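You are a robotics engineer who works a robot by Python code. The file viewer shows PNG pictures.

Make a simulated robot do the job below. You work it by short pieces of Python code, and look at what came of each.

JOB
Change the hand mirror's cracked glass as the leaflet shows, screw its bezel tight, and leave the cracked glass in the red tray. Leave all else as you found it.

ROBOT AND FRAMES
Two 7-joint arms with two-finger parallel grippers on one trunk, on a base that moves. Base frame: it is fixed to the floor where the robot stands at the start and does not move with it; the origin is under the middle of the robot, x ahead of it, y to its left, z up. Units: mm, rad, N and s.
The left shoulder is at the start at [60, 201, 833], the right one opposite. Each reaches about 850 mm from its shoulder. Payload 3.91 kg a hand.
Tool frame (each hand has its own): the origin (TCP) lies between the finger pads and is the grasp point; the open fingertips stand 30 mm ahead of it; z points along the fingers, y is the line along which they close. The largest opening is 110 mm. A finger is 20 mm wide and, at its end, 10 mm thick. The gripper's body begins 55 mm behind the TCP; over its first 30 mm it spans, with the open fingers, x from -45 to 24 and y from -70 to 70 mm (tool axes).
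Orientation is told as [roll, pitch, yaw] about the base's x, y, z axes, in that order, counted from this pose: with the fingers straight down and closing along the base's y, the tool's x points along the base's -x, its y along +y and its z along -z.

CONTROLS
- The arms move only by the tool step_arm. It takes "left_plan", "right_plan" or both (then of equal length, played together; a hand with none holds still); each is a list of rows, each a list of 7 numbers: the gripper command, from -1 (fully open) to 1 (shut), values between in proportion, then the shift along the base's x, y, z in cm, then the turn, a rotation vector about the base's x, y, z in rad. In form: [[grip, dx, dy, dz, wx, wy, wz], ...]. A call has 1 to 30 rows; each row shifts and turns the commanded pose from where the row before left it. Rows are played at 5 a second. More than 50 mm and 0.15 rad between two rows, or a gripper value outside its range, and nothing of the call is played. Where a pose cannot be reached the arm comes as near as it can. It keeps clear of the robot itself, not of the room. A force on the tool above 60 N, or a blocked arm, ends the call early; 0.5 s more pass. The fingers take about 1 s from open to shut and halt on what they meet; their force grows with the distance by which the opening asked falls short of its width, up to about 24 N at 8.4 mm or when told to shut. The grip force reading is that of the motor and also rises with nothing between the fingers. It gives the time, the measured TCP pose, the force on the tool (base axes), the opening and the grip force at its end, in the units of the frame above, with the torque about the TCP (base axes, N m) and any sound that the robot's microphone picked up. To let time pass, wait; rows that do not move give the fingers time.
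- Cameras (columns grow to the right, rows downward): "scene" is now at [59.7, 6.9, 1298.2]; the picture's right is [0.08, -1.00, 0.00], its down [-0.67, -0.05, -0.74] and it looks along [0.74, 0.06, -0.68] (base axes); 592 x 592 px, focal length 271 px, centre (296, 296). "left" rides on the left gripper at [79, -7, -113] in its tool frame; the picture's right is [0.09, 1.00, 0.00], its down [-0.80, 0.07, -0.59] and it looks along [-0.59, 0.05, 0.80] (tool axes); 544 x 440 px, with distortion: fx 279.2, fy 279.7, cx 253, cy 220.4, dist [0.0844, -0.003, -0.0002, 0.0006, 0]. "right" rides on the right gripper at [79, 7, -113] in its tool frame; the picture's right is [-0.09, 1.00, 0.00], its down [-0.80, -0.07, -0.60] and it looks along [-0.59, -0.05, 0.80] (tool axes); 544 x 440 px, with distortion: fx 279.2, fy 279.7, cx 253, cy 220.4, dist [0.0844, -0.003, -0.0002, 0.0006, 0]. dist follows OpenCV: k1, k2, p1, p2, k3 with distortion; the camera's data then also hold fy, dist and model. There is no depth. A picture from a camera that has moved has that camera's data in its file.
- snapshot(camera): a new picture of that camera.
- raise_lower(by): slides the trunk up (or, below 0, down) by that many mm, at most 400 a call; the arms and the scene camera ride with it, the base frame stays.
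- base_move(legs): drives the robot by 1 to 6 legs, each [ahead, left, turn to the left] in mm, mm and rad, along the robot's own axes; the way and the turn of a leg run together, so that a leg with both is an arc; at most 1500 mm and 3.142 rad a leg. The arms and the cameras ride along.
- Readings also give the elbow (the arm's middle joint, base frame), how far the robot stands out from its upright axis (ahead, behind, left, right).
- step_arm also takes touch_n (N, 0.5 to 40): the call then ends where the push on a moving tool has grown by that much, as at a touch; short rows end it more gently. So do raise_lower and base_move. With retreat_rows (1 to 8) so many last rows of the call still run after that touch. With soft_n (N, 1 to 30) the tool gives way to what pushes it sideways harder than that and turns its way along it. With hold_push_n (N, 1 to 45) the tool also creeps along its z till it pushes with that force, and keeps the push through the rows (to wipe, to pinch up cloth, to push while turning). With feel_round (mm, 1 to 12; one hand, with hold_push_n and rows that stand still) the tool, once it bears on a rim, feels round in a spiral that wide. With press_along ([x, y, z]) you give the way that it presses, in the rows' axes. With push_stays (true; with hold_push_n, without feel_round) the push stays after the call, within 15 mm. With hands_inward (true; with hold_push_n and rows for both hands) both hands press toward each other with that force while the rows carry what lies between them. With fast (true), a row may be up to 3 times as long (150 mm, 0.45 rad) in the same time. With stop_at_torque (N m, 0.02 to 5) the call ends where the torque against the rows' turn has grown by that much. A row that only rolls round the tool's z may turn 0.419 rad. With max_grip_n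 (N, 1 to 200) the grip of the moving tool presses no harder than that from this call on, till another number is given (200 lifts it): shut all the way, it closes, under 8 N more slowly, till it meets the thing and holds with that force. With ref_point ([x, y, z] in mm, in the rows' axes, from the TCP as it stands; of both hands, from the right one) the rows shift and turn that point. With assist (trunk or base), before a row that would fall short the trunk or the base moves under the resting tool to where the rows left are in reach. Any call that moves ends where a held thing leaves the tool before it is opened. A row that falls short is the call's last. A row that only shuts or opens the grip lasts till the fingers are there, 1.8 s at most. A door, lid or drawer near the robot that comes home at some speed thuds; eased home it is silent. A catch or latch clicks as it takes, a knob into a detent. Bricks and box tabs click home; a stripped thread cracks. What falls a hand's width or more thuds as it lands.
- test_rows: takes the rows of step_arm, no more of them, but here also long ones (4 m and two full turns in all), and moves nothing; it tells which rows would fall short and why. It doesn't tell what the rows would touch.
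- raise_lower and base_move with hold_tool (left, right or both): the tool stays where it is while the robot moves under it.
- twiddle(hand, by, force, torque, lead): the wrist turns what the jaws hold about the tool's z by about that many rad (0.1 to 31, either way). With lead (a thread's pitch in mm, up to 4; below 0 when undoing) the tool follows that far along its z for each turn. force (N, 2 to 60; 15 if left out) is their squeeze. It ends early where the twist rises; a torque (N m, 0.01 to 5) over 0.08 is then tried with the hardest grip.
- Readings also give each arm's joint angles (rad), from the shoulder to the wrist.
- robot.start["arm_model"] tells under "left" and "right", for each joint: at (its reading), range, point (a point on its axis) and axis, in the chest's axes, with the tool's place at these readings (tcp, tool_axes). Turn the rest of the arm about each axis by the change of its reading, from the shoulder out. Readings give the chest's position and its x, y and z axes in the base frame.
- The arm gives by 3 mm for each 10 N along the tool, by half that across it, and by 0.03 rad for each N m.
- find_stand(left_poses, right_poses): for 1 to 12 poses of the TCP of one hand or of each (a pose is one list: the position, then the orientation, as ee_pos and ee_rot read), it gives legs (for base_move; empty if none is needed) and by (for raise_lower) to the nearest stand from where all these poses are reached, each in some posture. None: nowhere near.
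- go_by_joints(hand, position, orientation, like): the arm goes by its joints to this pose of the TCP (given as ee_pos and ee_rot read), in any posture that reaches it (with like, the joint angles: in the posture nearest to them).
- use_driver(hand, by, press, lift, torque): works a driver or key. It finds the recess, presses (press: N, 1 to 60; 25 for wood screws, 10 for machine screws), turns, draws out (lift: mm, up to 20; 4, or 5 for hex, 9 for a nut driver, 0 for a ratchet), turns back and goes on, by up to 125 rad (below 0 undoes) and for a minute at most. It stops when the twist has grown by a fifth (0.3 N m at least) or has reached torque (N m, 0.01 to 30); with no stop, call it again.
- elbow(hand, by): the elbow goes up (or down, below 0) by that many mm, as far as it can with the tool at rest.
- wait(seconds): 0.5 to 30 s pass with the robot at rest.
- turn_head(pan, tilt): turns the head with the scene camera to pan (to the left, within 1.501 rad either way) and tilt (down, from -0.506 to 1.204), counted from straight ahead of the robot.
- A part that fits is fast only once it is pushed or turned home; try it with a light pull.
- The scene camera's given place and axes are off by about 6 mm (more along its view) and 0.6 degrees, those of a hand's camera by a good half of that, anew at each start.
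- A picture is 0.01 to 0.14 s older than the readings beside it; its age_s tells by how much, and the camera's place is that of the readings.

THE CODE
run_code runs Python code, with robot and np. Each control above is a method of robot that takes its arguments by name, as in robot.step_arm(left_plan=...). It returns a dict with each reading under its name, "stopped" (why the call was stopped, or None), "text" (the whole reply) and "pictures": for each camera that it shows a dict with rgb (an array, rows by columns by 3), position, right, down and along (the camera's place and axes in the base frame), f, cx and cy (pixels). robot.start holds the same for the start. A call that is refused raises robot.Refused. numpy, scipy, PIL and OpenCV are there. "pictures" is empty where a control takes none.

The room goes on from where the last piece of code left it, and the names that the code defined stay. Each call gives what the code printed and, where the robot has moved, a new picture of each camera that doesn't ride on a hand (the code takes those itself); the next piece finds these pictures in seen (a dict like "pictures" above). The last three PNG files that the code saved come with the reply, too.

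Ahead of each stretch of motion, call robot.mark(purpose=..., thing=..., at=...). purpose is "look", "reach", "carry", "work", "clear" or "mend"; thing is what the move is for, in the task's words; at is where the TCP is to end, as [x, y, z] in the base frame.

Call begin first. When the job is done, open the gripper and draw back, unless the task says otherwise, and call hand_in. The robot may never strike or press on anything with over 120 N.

Request:
begin()

```text
The code runs in /workdir/runs/start0.
clock: 0.0
left_ee_pos: [509.9, 296.9, 977.0]
left_ee_rot: [-0.001, 0.002, 0.001]
left_force: [0.7, -0.4, 0.2]
left_torque: [0.02, 0.01, 0.0]
left_finger_gap: 110.0
left_finger_force: 0.0
left_joint angles: [-0.115, 0.433, -0.086, 0.963, -0.319, 1.751, -0.017]
left_elbow: [202.1, 287.7, 1128.1]
right_ee_pos: [410.7, -169.1, 991.4]
right_ee_rot: [0.0, 0.002, 0.0]
right_force: [0.1, 0.4, 0.2]
right_torque: [0.0, 0.01, 0.0]
right_finger_gap: 109.9
right_finger_force: 0.0
right_joint angles: [-0.321, 0.211, 0.119, 1.36, -0.344, 1.716, 0.414]
right_elbow: [124.2, -293.6, 1151.9]
trunk travel left (down, up): [-277.0, 313.0]
robot x, y, heading: [-3.2, 2.0, -0.0]
stands out: [555.0, 287.0, 367.0, 368.0]
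chest position: [0.4, 0.7, 832.1]
chest axes: [[1.0, 0.0, -0.0018], [0.0, 1.0, -0.0002], [0.0018, 0.0002, 1.0]]
head pan, tilt: [0.075, 0.74]
at 0 s; pictures: scene
```

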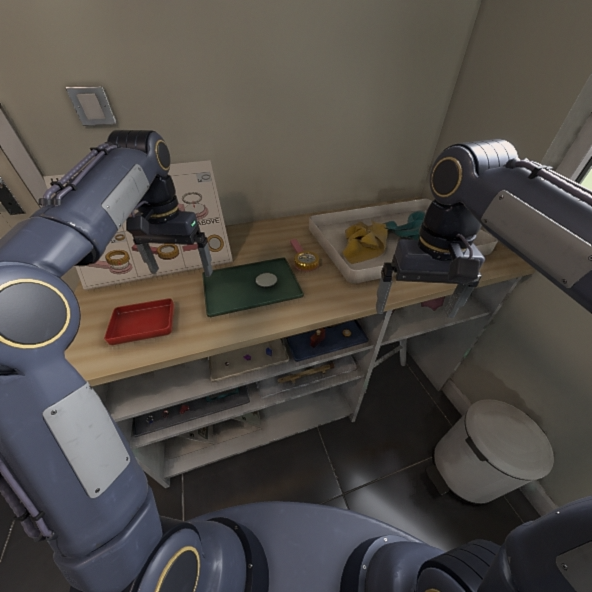

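```python
from PIL import Image
import cv2
print(robot.start.keys())
P={}
for c in ['scene','left','right']:
    r=robot.snapshot(camera=c)
    P[c]=r['pictures'][c]
    print(c,{k:v for k,v in P[c].items() if k!='rgb'})
def save(img,name,s=1,box=None):
    im=Image.fromarray(np.asarray(img).astype(np.uint8))
    if box: im=im.crop(box)
    im=im.resize((int(im.width*s),int(im.height*s)),Image.LANCZOS)
    im.save(name)
save(P['scene']['rgb'],'a.png',4,(40,140,360,370))
save(P['left']['rgb'],'b.png',2)
save(P['right']['rgb'],'c.png',2)
print(robot.start['arm_model'])
```

```text
dict_keys(['stopped', 'text', 'clock', 'left_ee_pos', 'left_ee_rot', 'left_force', 'left_torque', 'left_finger_gap', 'left_finger_force', 'left_joint angles', 'left_elbow', 'right_ee_pos', 'right_ee_rot', 'right_force', 'right_torque', 'right_finger_gap', 'right_finger_force', 'right_joint angles', 'right_elbow', 'trunk travel left (down, up)', 'robot x, y, heading', 'stands out', 'chest position', 'chest axes', 'head pan, tilt', 'pictures', 'arm_model'])
scene {'position': array([  59.7,    6.9, 1298.2]), 'right': array([ 7.560e-02, -9.971e-01,  1.000e-04]), 'down': array([-0.6731, -0.0511, -0.7378]), 'along': array([ 0.7357,  0.0558, -0.6751]), 'f': 271.0, 'cx': 296.0, 'cy': 296.0, 'age_s': 0.121}
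left {'position': array([ 431.7,  288.9, 1088.2]), 'right': array([-8.720e-02,  9.962e-01,  7.000e-04]), 'down': array([0.8018, 0.0697, 0.5934]), 'along': array([ 0.5911,  0.0523, -0.8048]), 'f': 279.2, 'cx': 253.0, 'cy': 220.4, 'fy': 279.7, 'dist': array([ 0.0844, -0.003 , -0.0002,  0.0006,  0.    ]), 'model': 'radial', 'age_s': 0.105}
right {'position': array([ 332.6, -162.6, 1103.5]), 'right': array([ 8.610e-02,  9.963e-01, -6.000e-04]), 'down': array([ 0.802 , -0.069 ,  0.5933]), 'along': array([ 0.5911, -0.0516, -0.805 ]), 'f': 279.2, 'cx': 253.0, 'cy': 220.4, 'fy': 279.7, 'dist': array([ 0.0844, -0.003 , -0.0002,  0.0006,  0.    ]), 'model': 'radial', 'age_s': 0.118}
{'left': {'at': [-0.11589, 0.43354, -0.08482, 0.9636, -0.3194, 1.74987, -0.01815], 'range': [[-2.25147, 2.25147], [-1.46608, 2.05949], [-2.56563, 2.56563], [0.03491, 2.6529], [-2.86234, 2.86234], [-2.00713, 2.00713], [-3.00197, 3.00197]], 'point': [[58.8, 146.1, -150.8], [58.5, 201.2, 0.4], [100.7, 228.2, 88.6], [199.0, 290.9, 294.4], [297.2, 292.7, 312.4], [505.9, 296.5, 350.7], [506.0, 296.5, 280.7]], 'axis': [[-0.0017, 0.3427, 0.9395], [0.1162, 0.9331, -0.3402], [-0.4157, -0.2654, -0.8699], [0.0394, 0.9503, -0.3088], [-0.9834, -0.0179, -0.1806], [-0.0182, 0.9998, 0.0002], [-0.0025, -0.0002, 1.0]], 'slides': [False, False, False, False, False, False, False], 'tcp': [506.4, 296.6, 145.7], 'tool_axes': [[-1.0, -0.0001, -0.0025], [-0.0001, 1.0, 0.0002], [0.0025, 0.0002, -1.0]]}, 'right': {'at': [-0.32201, 0.21171, 0.11798, 1.36014, -0.34418, 1.71618, 0.41364], 'range': [[-2.25147, 2.25147], [-1.46608, 2.05949], [-2.56563, 2.56563], [0.03491, 2.6529], [-2.86234, 2.86234], [-2.00713, 2.00713], [-3.00197, 3.00197]], 'point': [[58.8, -146.4, -150.9], [58.5, -201.6, 0.3], [78.6, -229.2, 95.8], [125.4, -293.8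, 318.5], [215.8, -254.1, 333.2], [407.9, -169.7, 364.5], [408.1, -169.7, 294.5]], 'axis': [[0.0017, 0.3431, -0.9393], [-0.317, 0.891, 0.3249], [0.1977, -0.273, 0.9415], [-0.424, 0.8421, 0.3332], [0.9056, 0.3977, 0.1472], [-0.402, 0.9156, -0.0007], [0.0025, 0.0004, -1.0]], 'slides': [False, False, False, False, False, False, False], 'tcp': [408.4, -169.7, 159.5], 'tool_axes': [[-1.0, -0.0001, -0.0025], [-0.0001, 1.0, 0.0004], [0.0025, 0.0004, -1.0]]}}
at 0 s; pictures: a.png, b.png, c.png
```

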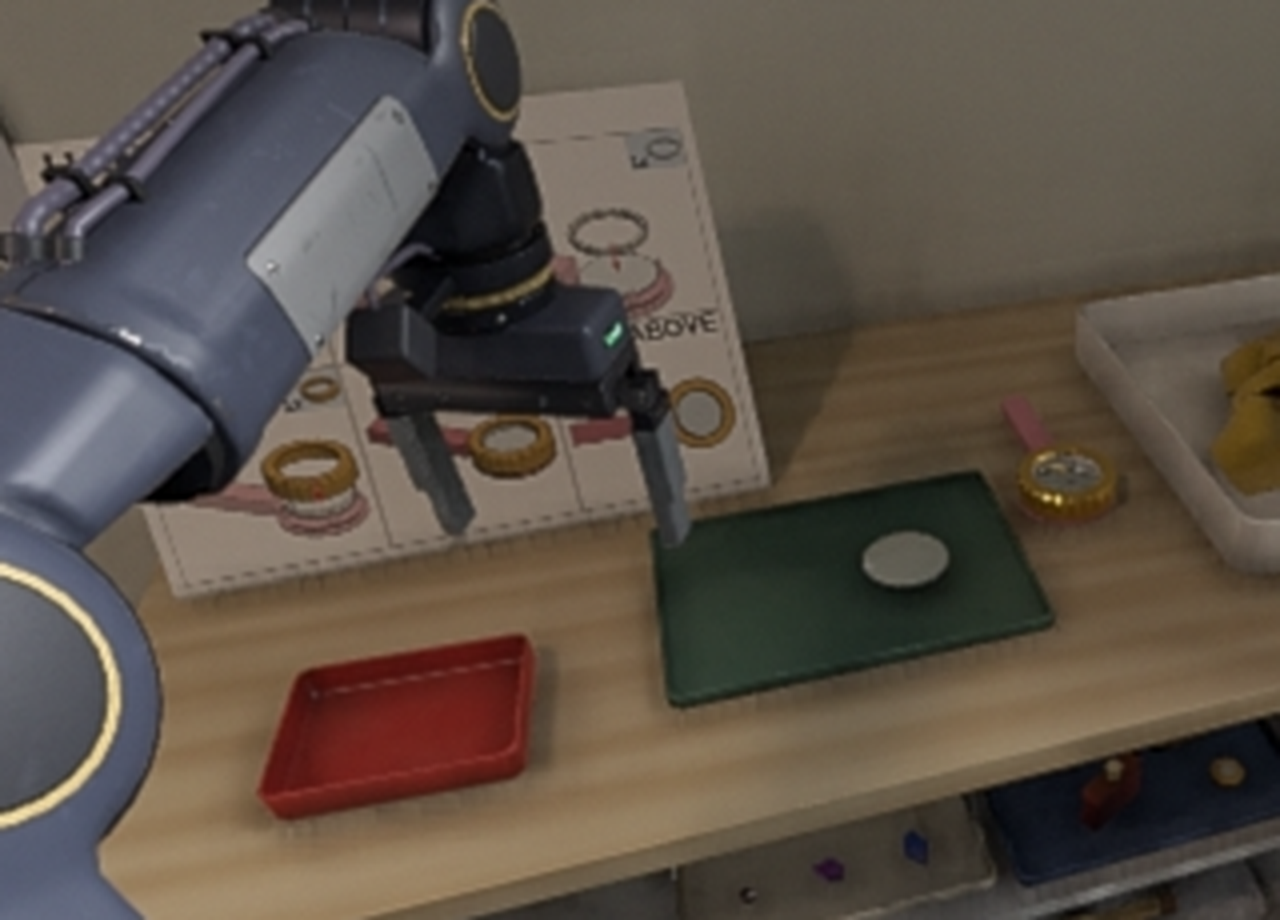

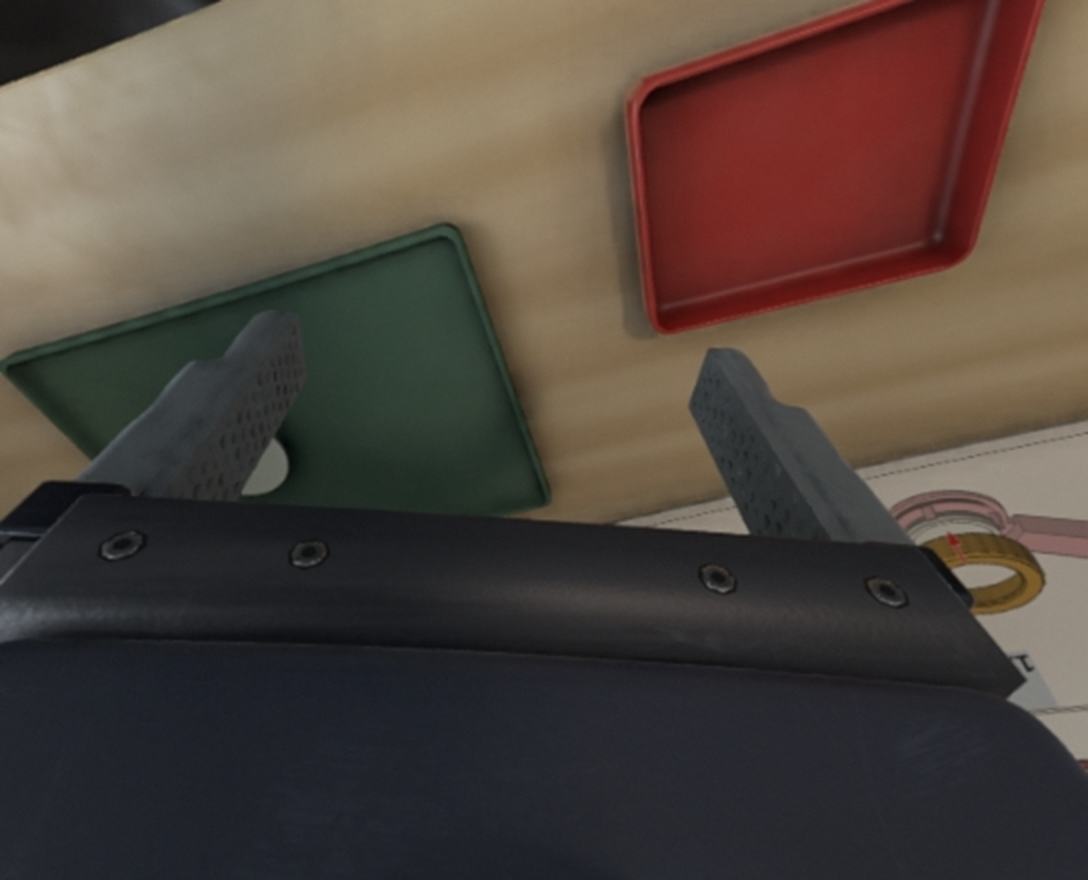

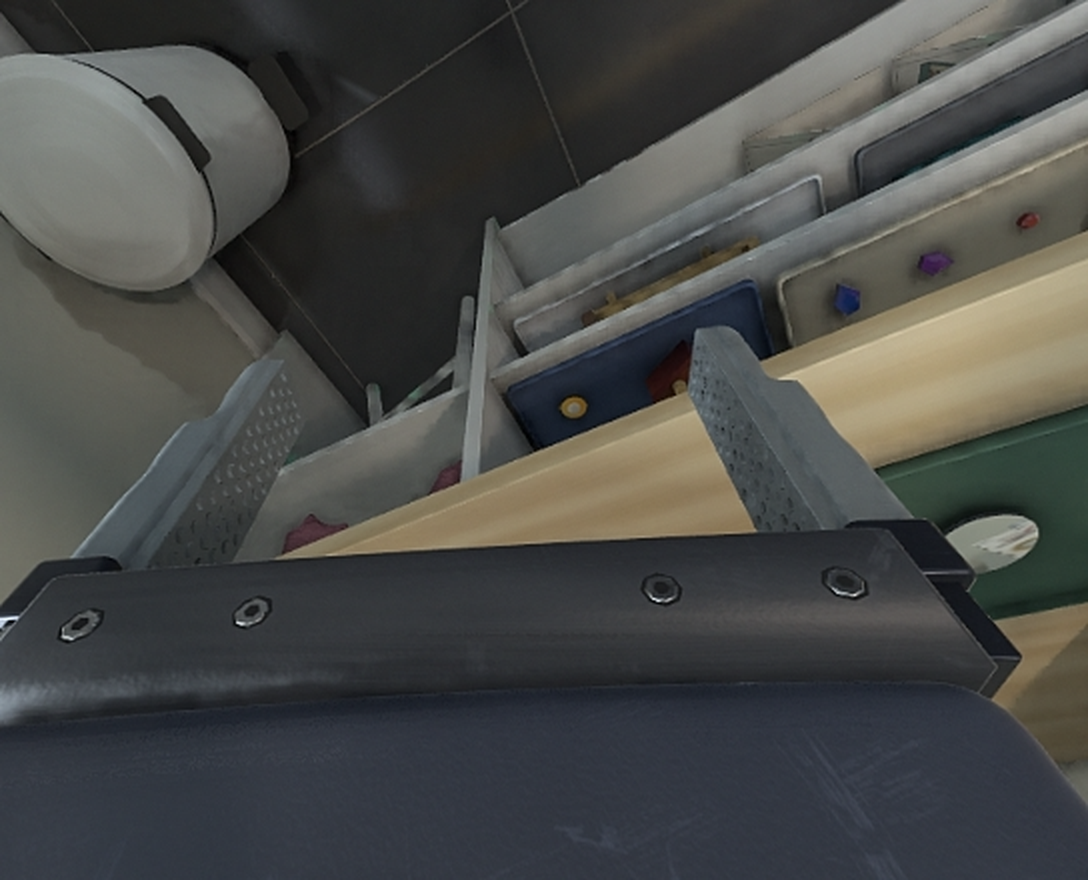

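```python
from scipy.spatial.transform import Rotation as Rot
def ray(p,u,v):
    if 'dist' in p:
        K=np.array([[p['f'],0,p['cx']],[0,p['fy'],p['cy']],[0,0,1]])
        x,y=cv2.undistortPoints(np.array([[[u,v]]],float),K,np.array(p['dist']))[0,0]
    else:
        x=(u-p['cx'])/p['f'];y=(v-p['cy'])/p['f']
    d=p['along']+x*p['right']+y*p['down']
    return np.array(p['position'],float),d/np.linalg.norm(d)
def onz(p,u,v,z):
    o,d=ray(p,u,v); return o+d*(z-o[2])/d[2]
def proj(p,X):
    X=np.atleast_2d(np.array(X,float))-p['position']
    c=np.stack([X@p['right'],X@p['down'],X@p['along']],1)
    x=c[:,0]/c[:,2];y=c[:,1]/c[:,2]
    if 'dist' in p:
        k1,k2,p1,p2,k3=p['dist'];r2=x*x+y*y;f=1+k1*r2+k2*r2**2+k3*r2**3
        x,y=x*f+2*p1*x*y+p2*(r2+2*x*x),y*f+p1*(r2+2*y*y)+2*p2*x*y
    return np.stack([p['cx']+p['f']*x,p['cy']+p.get('fy',p['f'])*y],1)
def tri(obs):
    A=np.zeros((3,3));b=np.zeros(3);R=[]
    for p,u,v in obs:
        o,d=ray(p,u,v);M=np.eye(3)-np.outer(d,d);A+=M;b+=M@o;R.append((o,M))
    X=np.linalg.solve(A,b)
    return X.round(1),[round(float(np.linalg.norm(M@(X-o))),1) for o,M in R]
S=P['scene'];L=P['left'];Rr=P['right']
def s4(u,v): return (S,40+u/4,140+v/4)
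print('mat near-left',tri([s4(672,703),(L,452/2,224/2)]))
print('mat far-left',tri([s4(653,530),(L,550/2,500/2)]))
print('mat near-right',tri([s4(1052,620),(L,2/2,362/2)]))
print('tray near-right',tri([s4(524,768),(L,632/2,88/2)]))
print('tray far-right',tri([s4(530,636),(L,660/2,333/2)]))
print('tray far-left',tri([s4(298,672),(L,972/2,262/2)]))
print('glass',tri([s4(905,558),(Rr,990/2,543/2)]))
save(S['rgb'],'a.png',10,(240,220,340,310))
```

```text
mat near-left (array([516.4, 267.9, 793.9]), [1.6, 1.6])
mat far-left (array([707.5, 345.6, 782.6]), [0.2, 0.2])
mat near-right (array([611.3,  28.6, 800.1]), [2.3, 2.3])
tray near-right (array([455.1, 341.9, 795.6]), [4.6, 4.6])
tray far-right (array([565.4, 383.8, 797.7]), [4.4, 4.4])
tray far-left (array([510.6, 509.5, 813.1]), [6.0, 6.0])
glass (array([647.4, 135.4, 821.5]), [4.1, 4.1])
at 0 s; pictures: a.png
```

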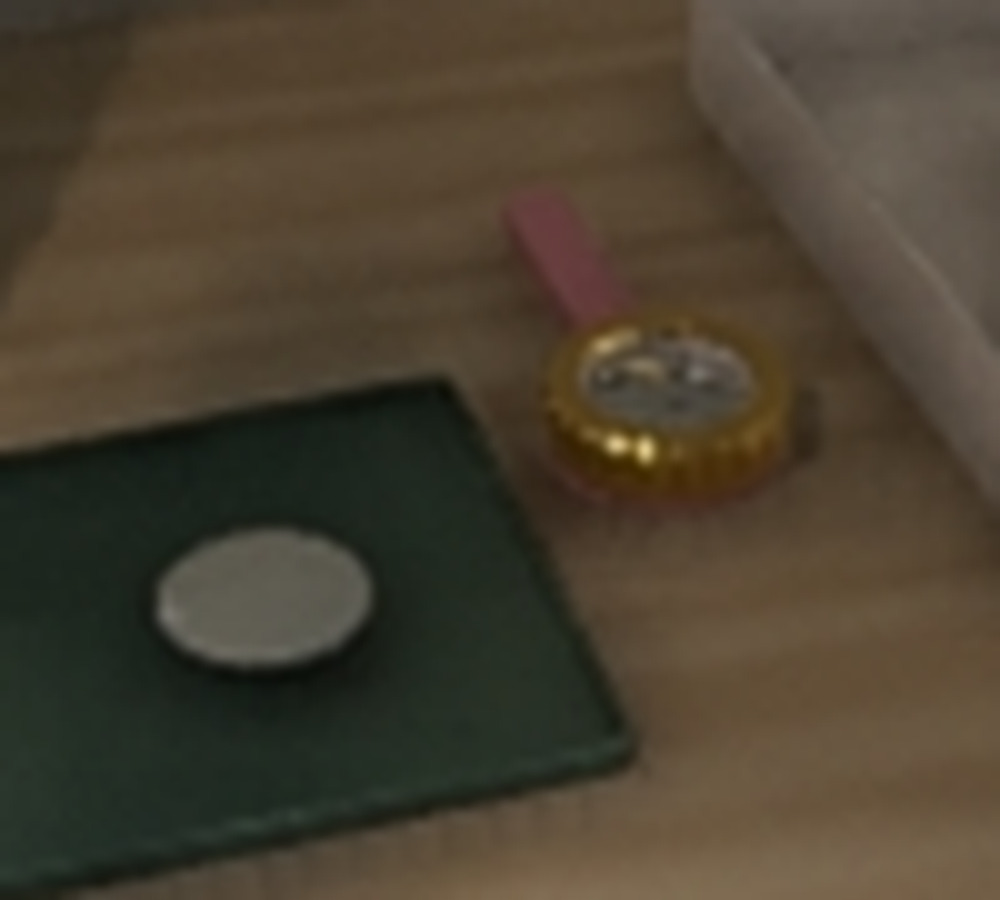

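```python
for n,(u,v,z) in dict(edgeL=(92,381,787),edgeM=(360,309,787),edgeR=(532,268,787),backM=(232,225,787),backR=(308,215,787),mirror=(307,258.5,812),hend=(293.5,239.5,800),hroot=(300.5,251.5,800),glass=(266.5,279.7,805),leafL=(84,289,787),leafR=(232,261,787),binNL=(351,275,830),binFL=(309,217,830),tray=(140,322,800)).items():
    X=onz(S,u,v,z);a=np.radians(21.5)
    print(n,X.round(0),'bench u,v',round(X[0]*np.cos(a)+X[1]*np.sin(a)),round(-X[0]*np.sin(a)+X[1]*np.cos(a)))
save(S['rgb'],'a.png',2)
save(S['rgb'],'b.png',5,(290,180,540,320))
print(robot.find_stand(left_poses=[[810,70,815,-0.7,0,0.4]],right_poses=[[735,25,830,0,0,0.4],[660,135,830,0,0,0.4],[600,250,830,0,0,0.4],[490,430,850,0,0,0.8]])['text'])
```

```text
edgeL [323. 453. 787.] bench u,v 467 303
edgeM [ 579. -124.  787.] bench u,v 493 -328
edgeR [ 803. -682.  787.] bench u,v 497 -929
backM [1008.  330.  787.] bench u,v 1059 -62
backR [1117.   37.  787.] bench u,v 1053 -375
mirror [766.  26. 812.] bench u,v 722 -256
hend [896.  79. 800.] bench u,v 863 -255
hroot [822.  50. 800.] bench u,v 783 -255
glass [660. 138. 805.] bench u,v 665 -114
leafL [600. 659. 787.] bench u,v 800 393
leafR [769. 270. 787.] bench u,v 814 -31
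binNL [ 668. -101.  830.] bench u,v 585 -339
binFL [1012.   30.  830.] bench u,v 953 -343
tray [479. 424. 800.] bench u,v 601 219
legs: [[150.0, 150.0, 0.0]]
by: 200.0
at 0 s; pictures: scene, a.png, b.png
```

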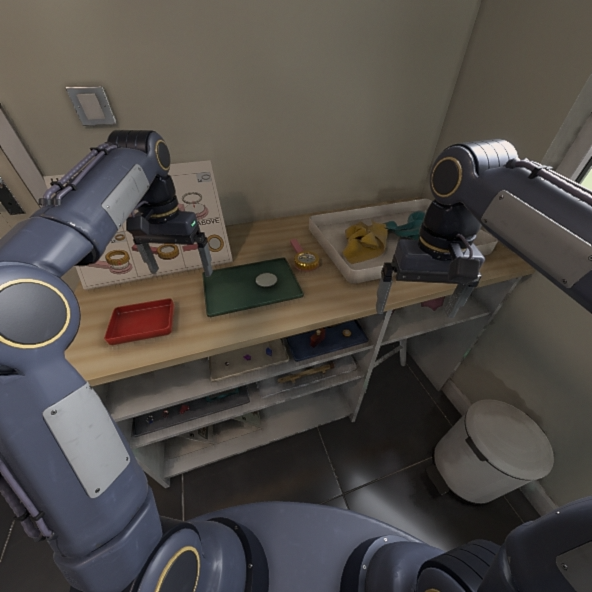

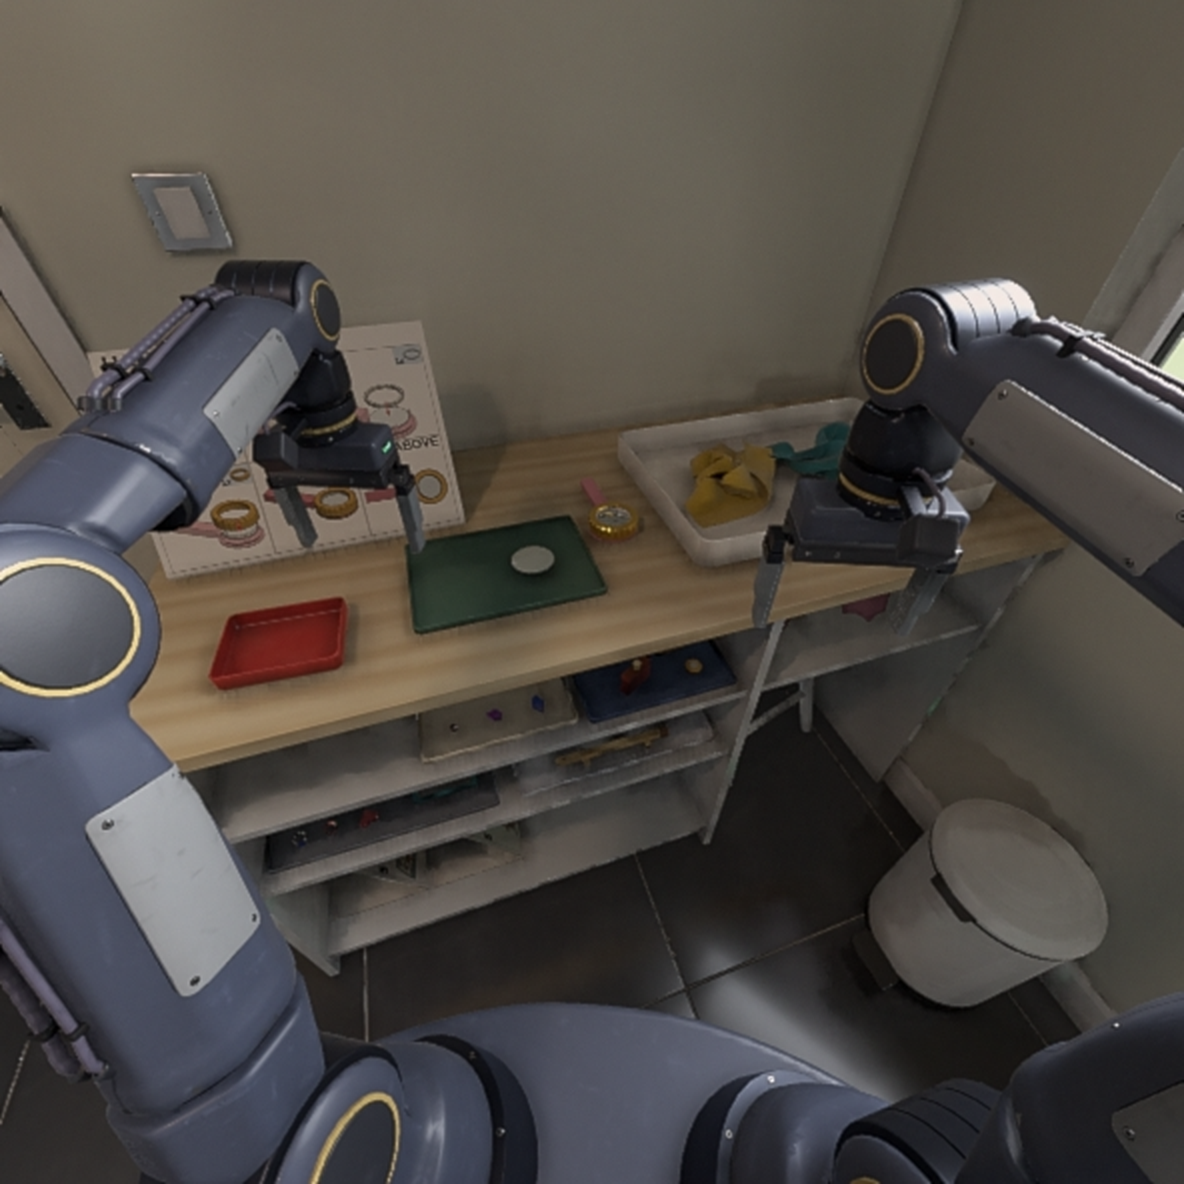

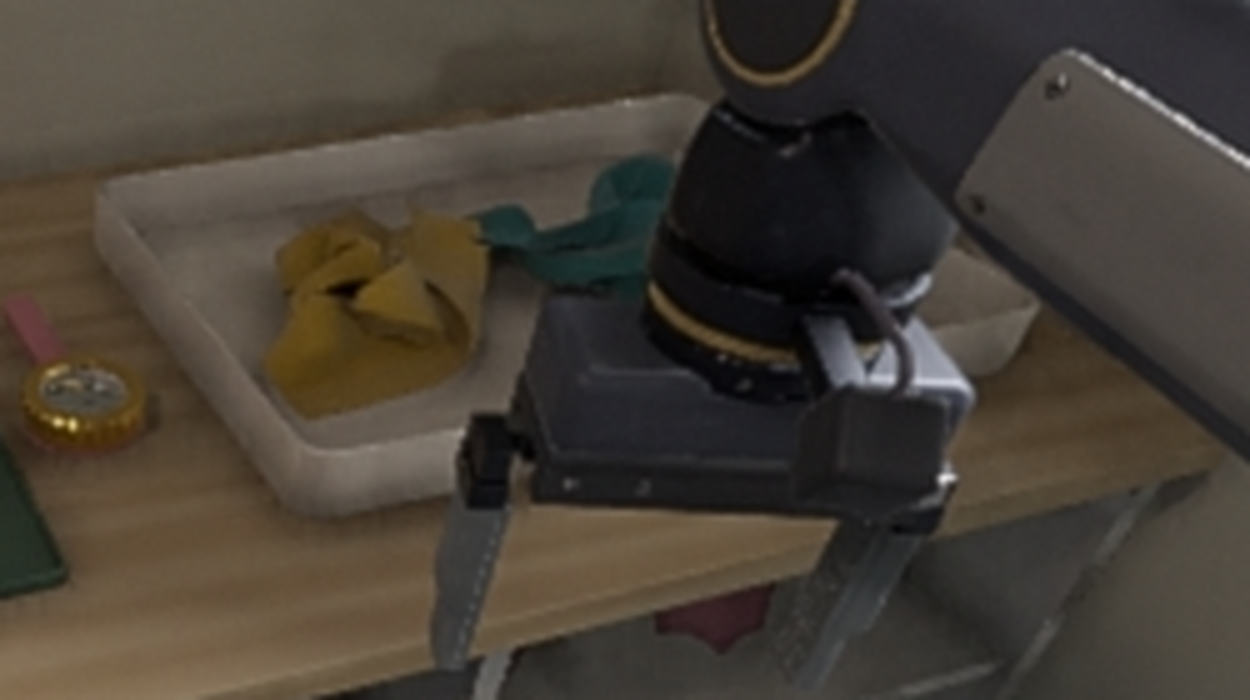

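```python
from scipy.optimize import least_squares
AM=robot.start['arm_model']
R0=np.diag([-1.,1,-1])
def Rof(rpy): return Rot.from_euler('xyz',rpy).as_matrix()@R0
def rpyof(R): return Rot.from_matrix(R@R0.T).as_euler('xyz')
def rod(a,t):
    K=np.array([[0,-a[2],a[1]],[a[2],0,-a[0]],[-a[1],a[0],0]]);return np.eye(3)+np.sin(t)*K+(1-np.cos(t))*K@K
def fk(h,q):
    m=AM[h];R=np.eye(3);t=np.zeros(3);pts=[]
    for i in range(7):
        p=np.array(m['point'][i]);a=np.array(m['axis'][i]);a=a/np.linalg.norm(a)
        pts.append(R@p+t)
        Ri=rod(a,q[i]-m['at'][i]);t=t+R@(p-Ri@p);R=R@Ri
    return R@np.array(m['tcp'])+t,R@np.array(m['tool_axes']).T,np.array(pts)
for h in ['left','right']:
    q=np.array(AM[h]['at']);
    for e in [0.035,0.4,0.6,0.8,1.0]:
        q[3]=e;_,_,pts=fk(h,q);print(h,e,np.linalg.norm(pts[5]-pts[1]).round(0))
for z in [150,250,350]:
    print(z,[onz(S,u/2,v/2,z)[:2].round(0).tolist() for u,v in [(400,1036),(470,1010),(560,1002),(680,1017),(800,1060),(850,1085)]])
for u,v in [(335,972),(708,843),(880,780),(910,985),(690,990)]: print(onz(S,u/2,v/2,0).round(0))
print('edge from hand cams',onz(L,2/2,86/2,787).round(0),onz(L,220/2,1,787).round(0),onz(Rr,330/2,555/2,787).round(0),onz(Rr,1086/2,262/2,787).round(0))
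```

```text
left 0.035 650.0
left 0.4 637.0
left 0.6 621.0
left 0.8 599.0
left 1.0 571.0
right 0.035 650.0
right 0.4 637.0
right 0.6 621.0
right 0.8 599.0
right 1.0 571.0
150 [[201.0, 336.0], [244.0, 229.0], [266.0, 78.0], [261.0, -127.0], [220.0, -318.0], [196.0, -390.0]]
250 [[189.0, 308.0], [228.0, 210.0], [248.0, 72.0], [244.0, -115.0], [206.0, -289.0], [184.0, -355.0]]
350 [[176.0, 279.0], [212.0, 190.0], [230.0, 65.0], [226.0, -104.0], [192.0, -261.0], [172.0, -321.0]]
[308. 543.  -0.]
[ 622. -225.    0.]
[ 816. -679.    0.]
[ 373. -601.    0.]
[ 332. -166.    0.]
edge from hand cams [483.  75. 787.] [442. 173. 787.] [ 668. -336.  787.] [474. 136. 787.]
at 0 s; pictures: none, as the robot has not moved
```

```python
A=np.radians(22.5);U=np.array([np.cos(A),np.sin(A),0]);V=np.array([-np.sin(A),np.cos(A),0]);Z=np.array([0,0,1.])
def B(u,v,z): return u*U+v*V+z*Z
def uv(X): return np.array([X@U,X@V,X[2]]).round(1)
robot.mark(purpose='reach',thing='hand mirror',at=[525,340,1147])
r=robot.raise_lower(by=170);print(r['stopped'])
r=robot.base_move(legs=[[184,-235,0.532]]);print(r['text'])
S1=robot.snapshot(camera='scene')['pictures']['scene']
save(S1['rgb'],'a.png',6,(130,190,330,360))
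```

```text
None
clock: 5.0
left_ee_pos: [521.8, 340.4, 1146.3]
left_ee_rot: [0.0, 0.003, 0.539]
left_force: [-0.6, -0.2, -0.5]
left_torque: [0.02, -0.02, 0.01]
left_finger_gap: 110.0
left_finger_force: 0.0
left_joint angles: [-0.115, 0.435, -0.084, 0.963, -0.319, 1.751, -0.017]
left_elbow: [262.1, 174.4, 1297.8]
right_ee_pos: [676.8, -110.1, 1161.0]
right_ee_rot: [0.0, 0.002, 0.541]
right_force: [0.8, 0.3, 1.2]
right_torque: [-0.03, 0.0, -0.02]
right_finger_gap: 109.9
right_finger_force: 0.0
right_joint angles: [-0.325, 0.211, 0.113, 1.361, -0.344, 1.716, 0.414]
right_elbow: [497.6, -364.1, 1319.9]
trunk travel left (down, up): [-447.0, 143.0]
robot x, y, heading: [232.4, -178.1, 0.541]
stands out: [556.0, 287.0, 367.0, 368.0]
chest position: [238.8, -176.7, 1002.4]
chest axes: [[0.8583, 0.5131, -0.002], [-0.5131, 0.8583, -0.0001], [0.0016, 0.0011, 1.0]]
head pan, tilt: [0.075, 0.74]
at 5 s; pictures: scene, a.png
```

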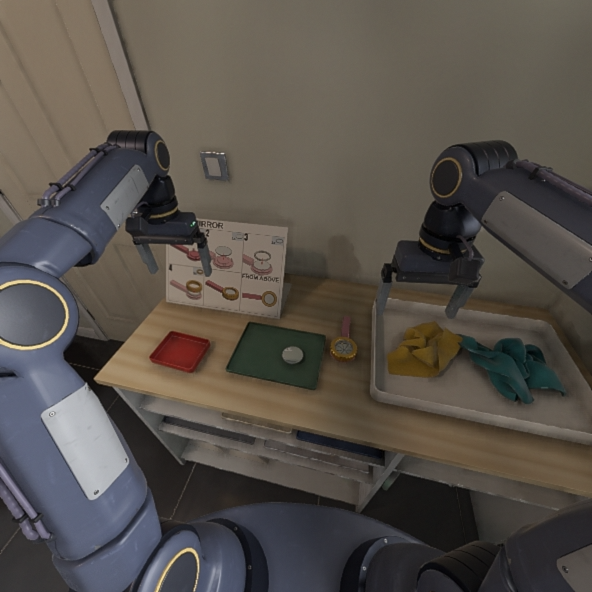

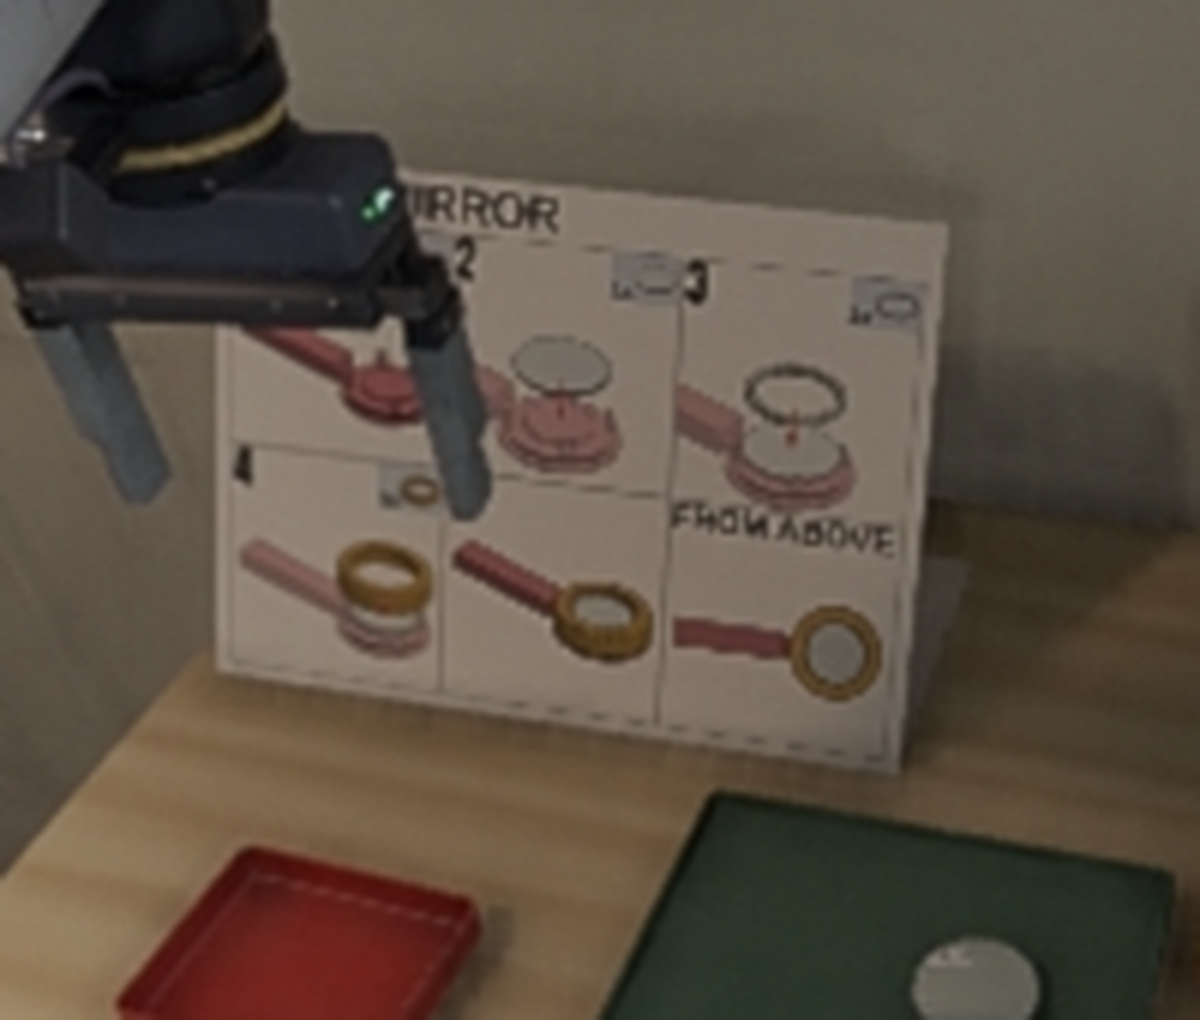

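```python
def snap(c,n=1):
    ps=[robot.snapshot(camera=c)['pictures'][c] for _ in range(n)]
    p=dict(ps[-1]);p['rgb']=np.mean([q['rgb'].astype(float) for q in ps],0);return p
def bright(img,g=0.7): return np.clip(255*(np.asarray(img)/255.)**g,0,255)
S1=snap('scene',4);L1=snap('left',3);R1=snap('right',3)
save(bright(S1['rgb']),'a.png',12,(275,305,375,380))
save(L1['rgb'],'b.png',2);save(R1['rgb'],'c.png',2)
```

```text
at 5 s; pictures: a.png, b.png, c.png
```

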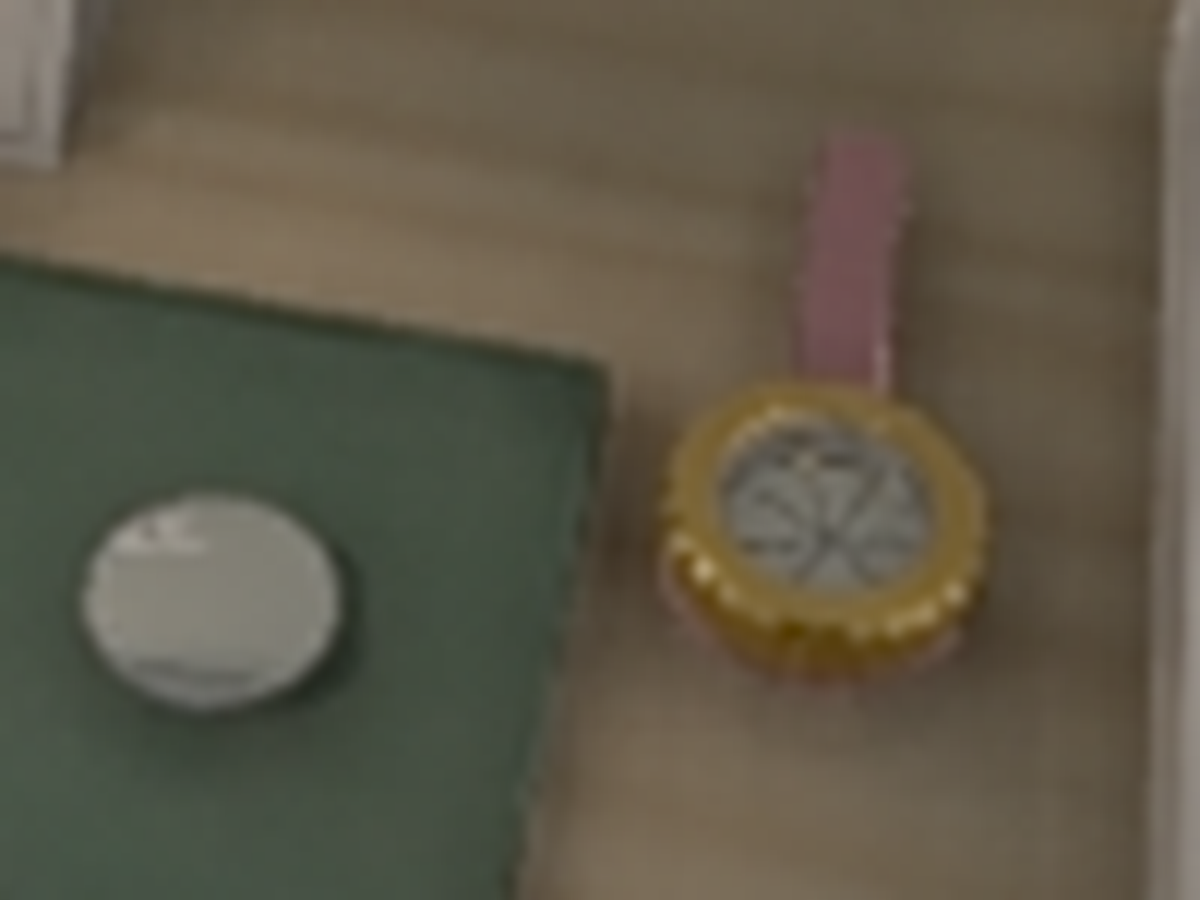

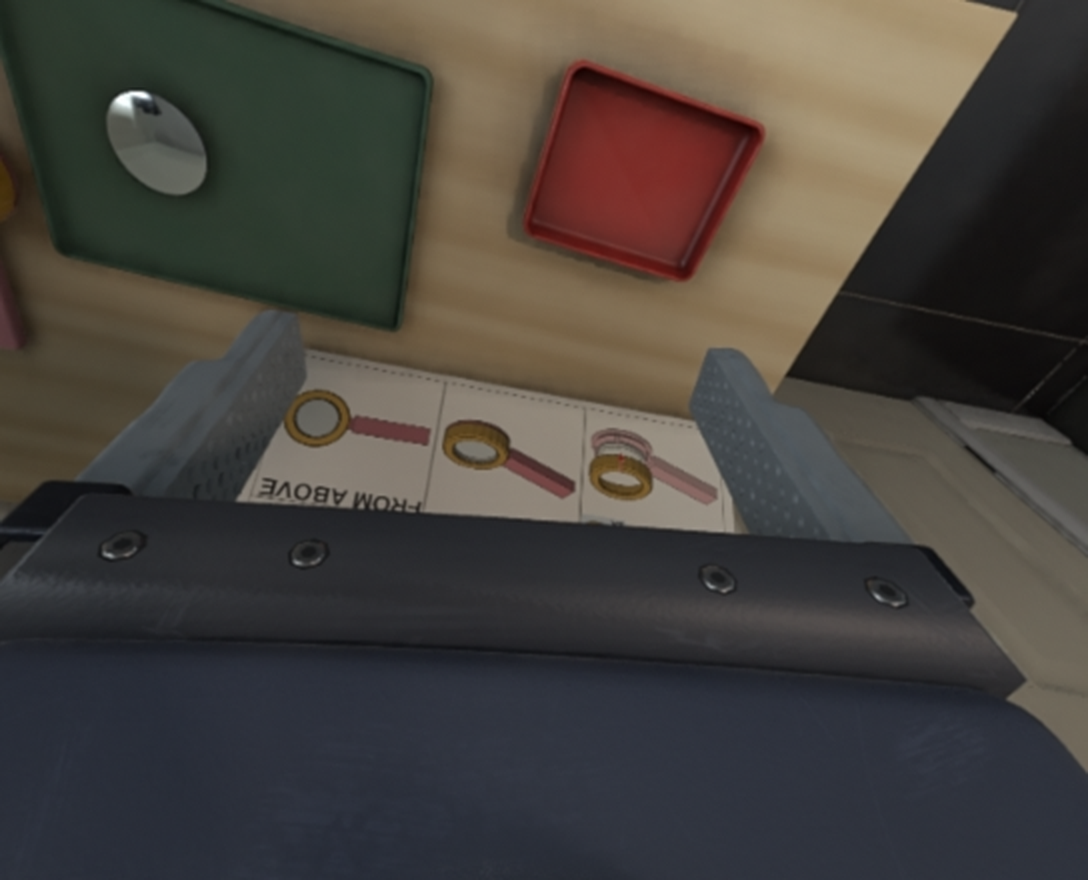

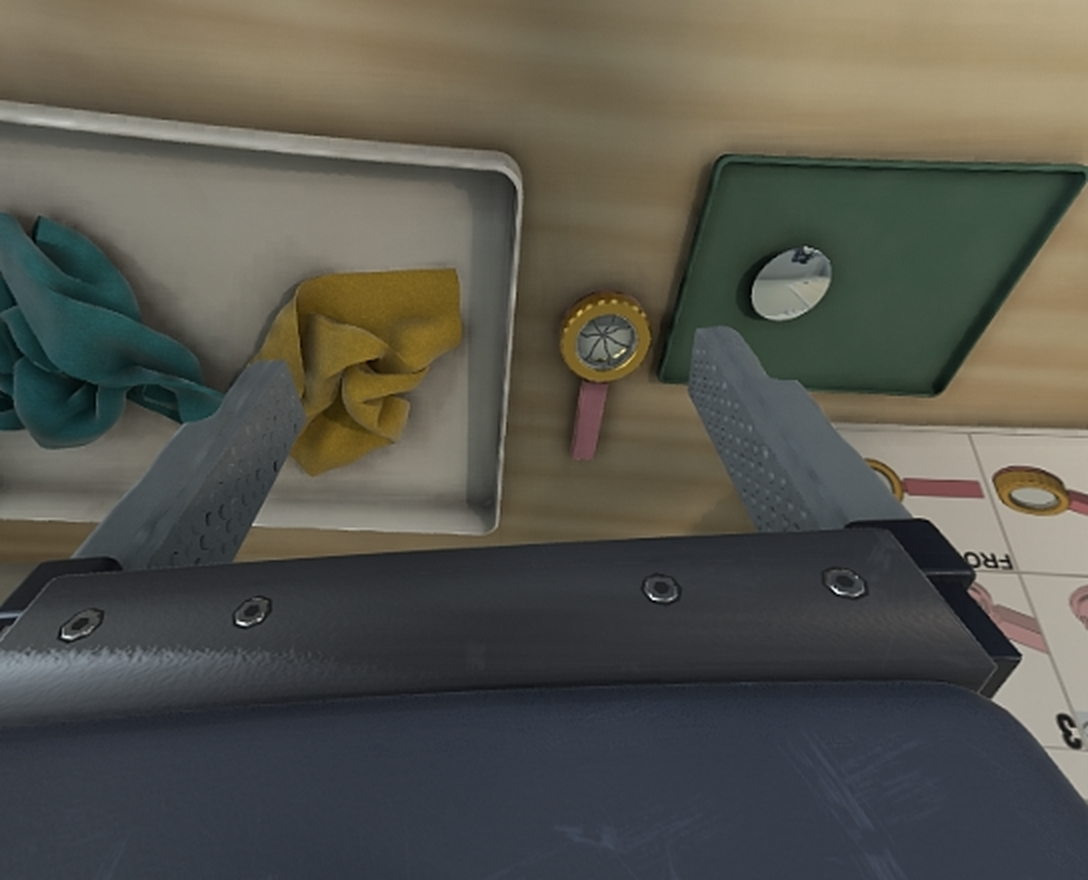

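```python
save(bright(R1['rgb'])[::-1,::-1],'a.png',7,(544-430,440-240,544-260,440-110))
save(bright(L1['rgb'])[::-1,::-1],'b.png',5,(544-380,440-270,544-120,440-170))
save(bright(L['rgb'])[::-1,::-1],'c.png',8,(0,440-360,130,440-230))
def s12(u,v): return (S1,275+u/12,305+v/12)
def s6(u,v): return (S1,130+u/6,190+v/6)
def s10(u,v): return (S,240+u/10,220+v/10)
for n,o in dict(
 matFR=[s12(608,368),(R1,658/2,381/2),(L1,57/2,252/2),s10(445,375)],
 matFL=[s6(712,793),(R1,940/2,396/2),(L1,400/2,330/2),(L,275,250),s4(653,530)],
 matNL=[(R1,1087/2,168/2),(L1,431/2,70/2),(L,226,112),s4(672,703)],
 glass=[s12(212,602),(R1,791/2,283/2),(L1,157/2,142/2),s10(265,597)],
 bezel=[s12(826,510),(R1,606/2,342/2),s10(670,380)],
 hend=[s12(865,130),(R1,582/2,459/2),s10(530,195)],
 trayFR=[s6(478,903),(L1,525/2,233/2),(L,330,166.5)],
 trayNR=[(L1,574/2,61/2),(L,316,44),s4(524,768)],
 binFL=[(S1,374,299),(R1,497/2,532/2),(S,309,217)],
 binNL=[(S1,371,390),(R1,520/2,162/2),(S,350,272)],
).items():
    X,e=tri(o);print(n,X,uv(X),e)
```

```text
matFR [787.6 100.  801. ] [ 765.9 -209.   801. ] [4.1, 5.8, 3.4, 3.4]
matFL [690.  340.7 800.4] [767.9  50.7 800.4] [5.7, 8.8, 1.3, 1.8, 5.7]
matNL [514.1 268.7 801.8] [577.8  51.5 801.8] [6.2, 1.3, 1.4, 5.3]
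glass [661.6 139.3 807.8] [ 664.5 -124.5  807.8] [3.1, 6.1, 1.5, 3.5]
bezel [770.1  28.7 812.2] [ 722.5 -268.2  812.2] [3.2, 5.9, 2.8]
hend [903.4  84.3 798.3] [ 866.9 -267.8  798.3] [2.1, 5.7, 3.6]
trayFR [560.2 383.2 799.8] [664.2 139.7 799.8] [1.6, 2.3, 3.4]
trayNR [454.4 341.9 796.4] [550.7 142.  796.4] [1.1, 4.1, 5.1]
binFL [1001.5   33.   835.9] [ 937.9 -352.8  835.9] [7.4, 8.8, 3.2]
binNL [674.2 -99.3 834.7] [ 584.9 -349.7  834.7] [2.4, 3.4, 1.4]
at 5 s; pictures: a.png, b.png, c.png
```

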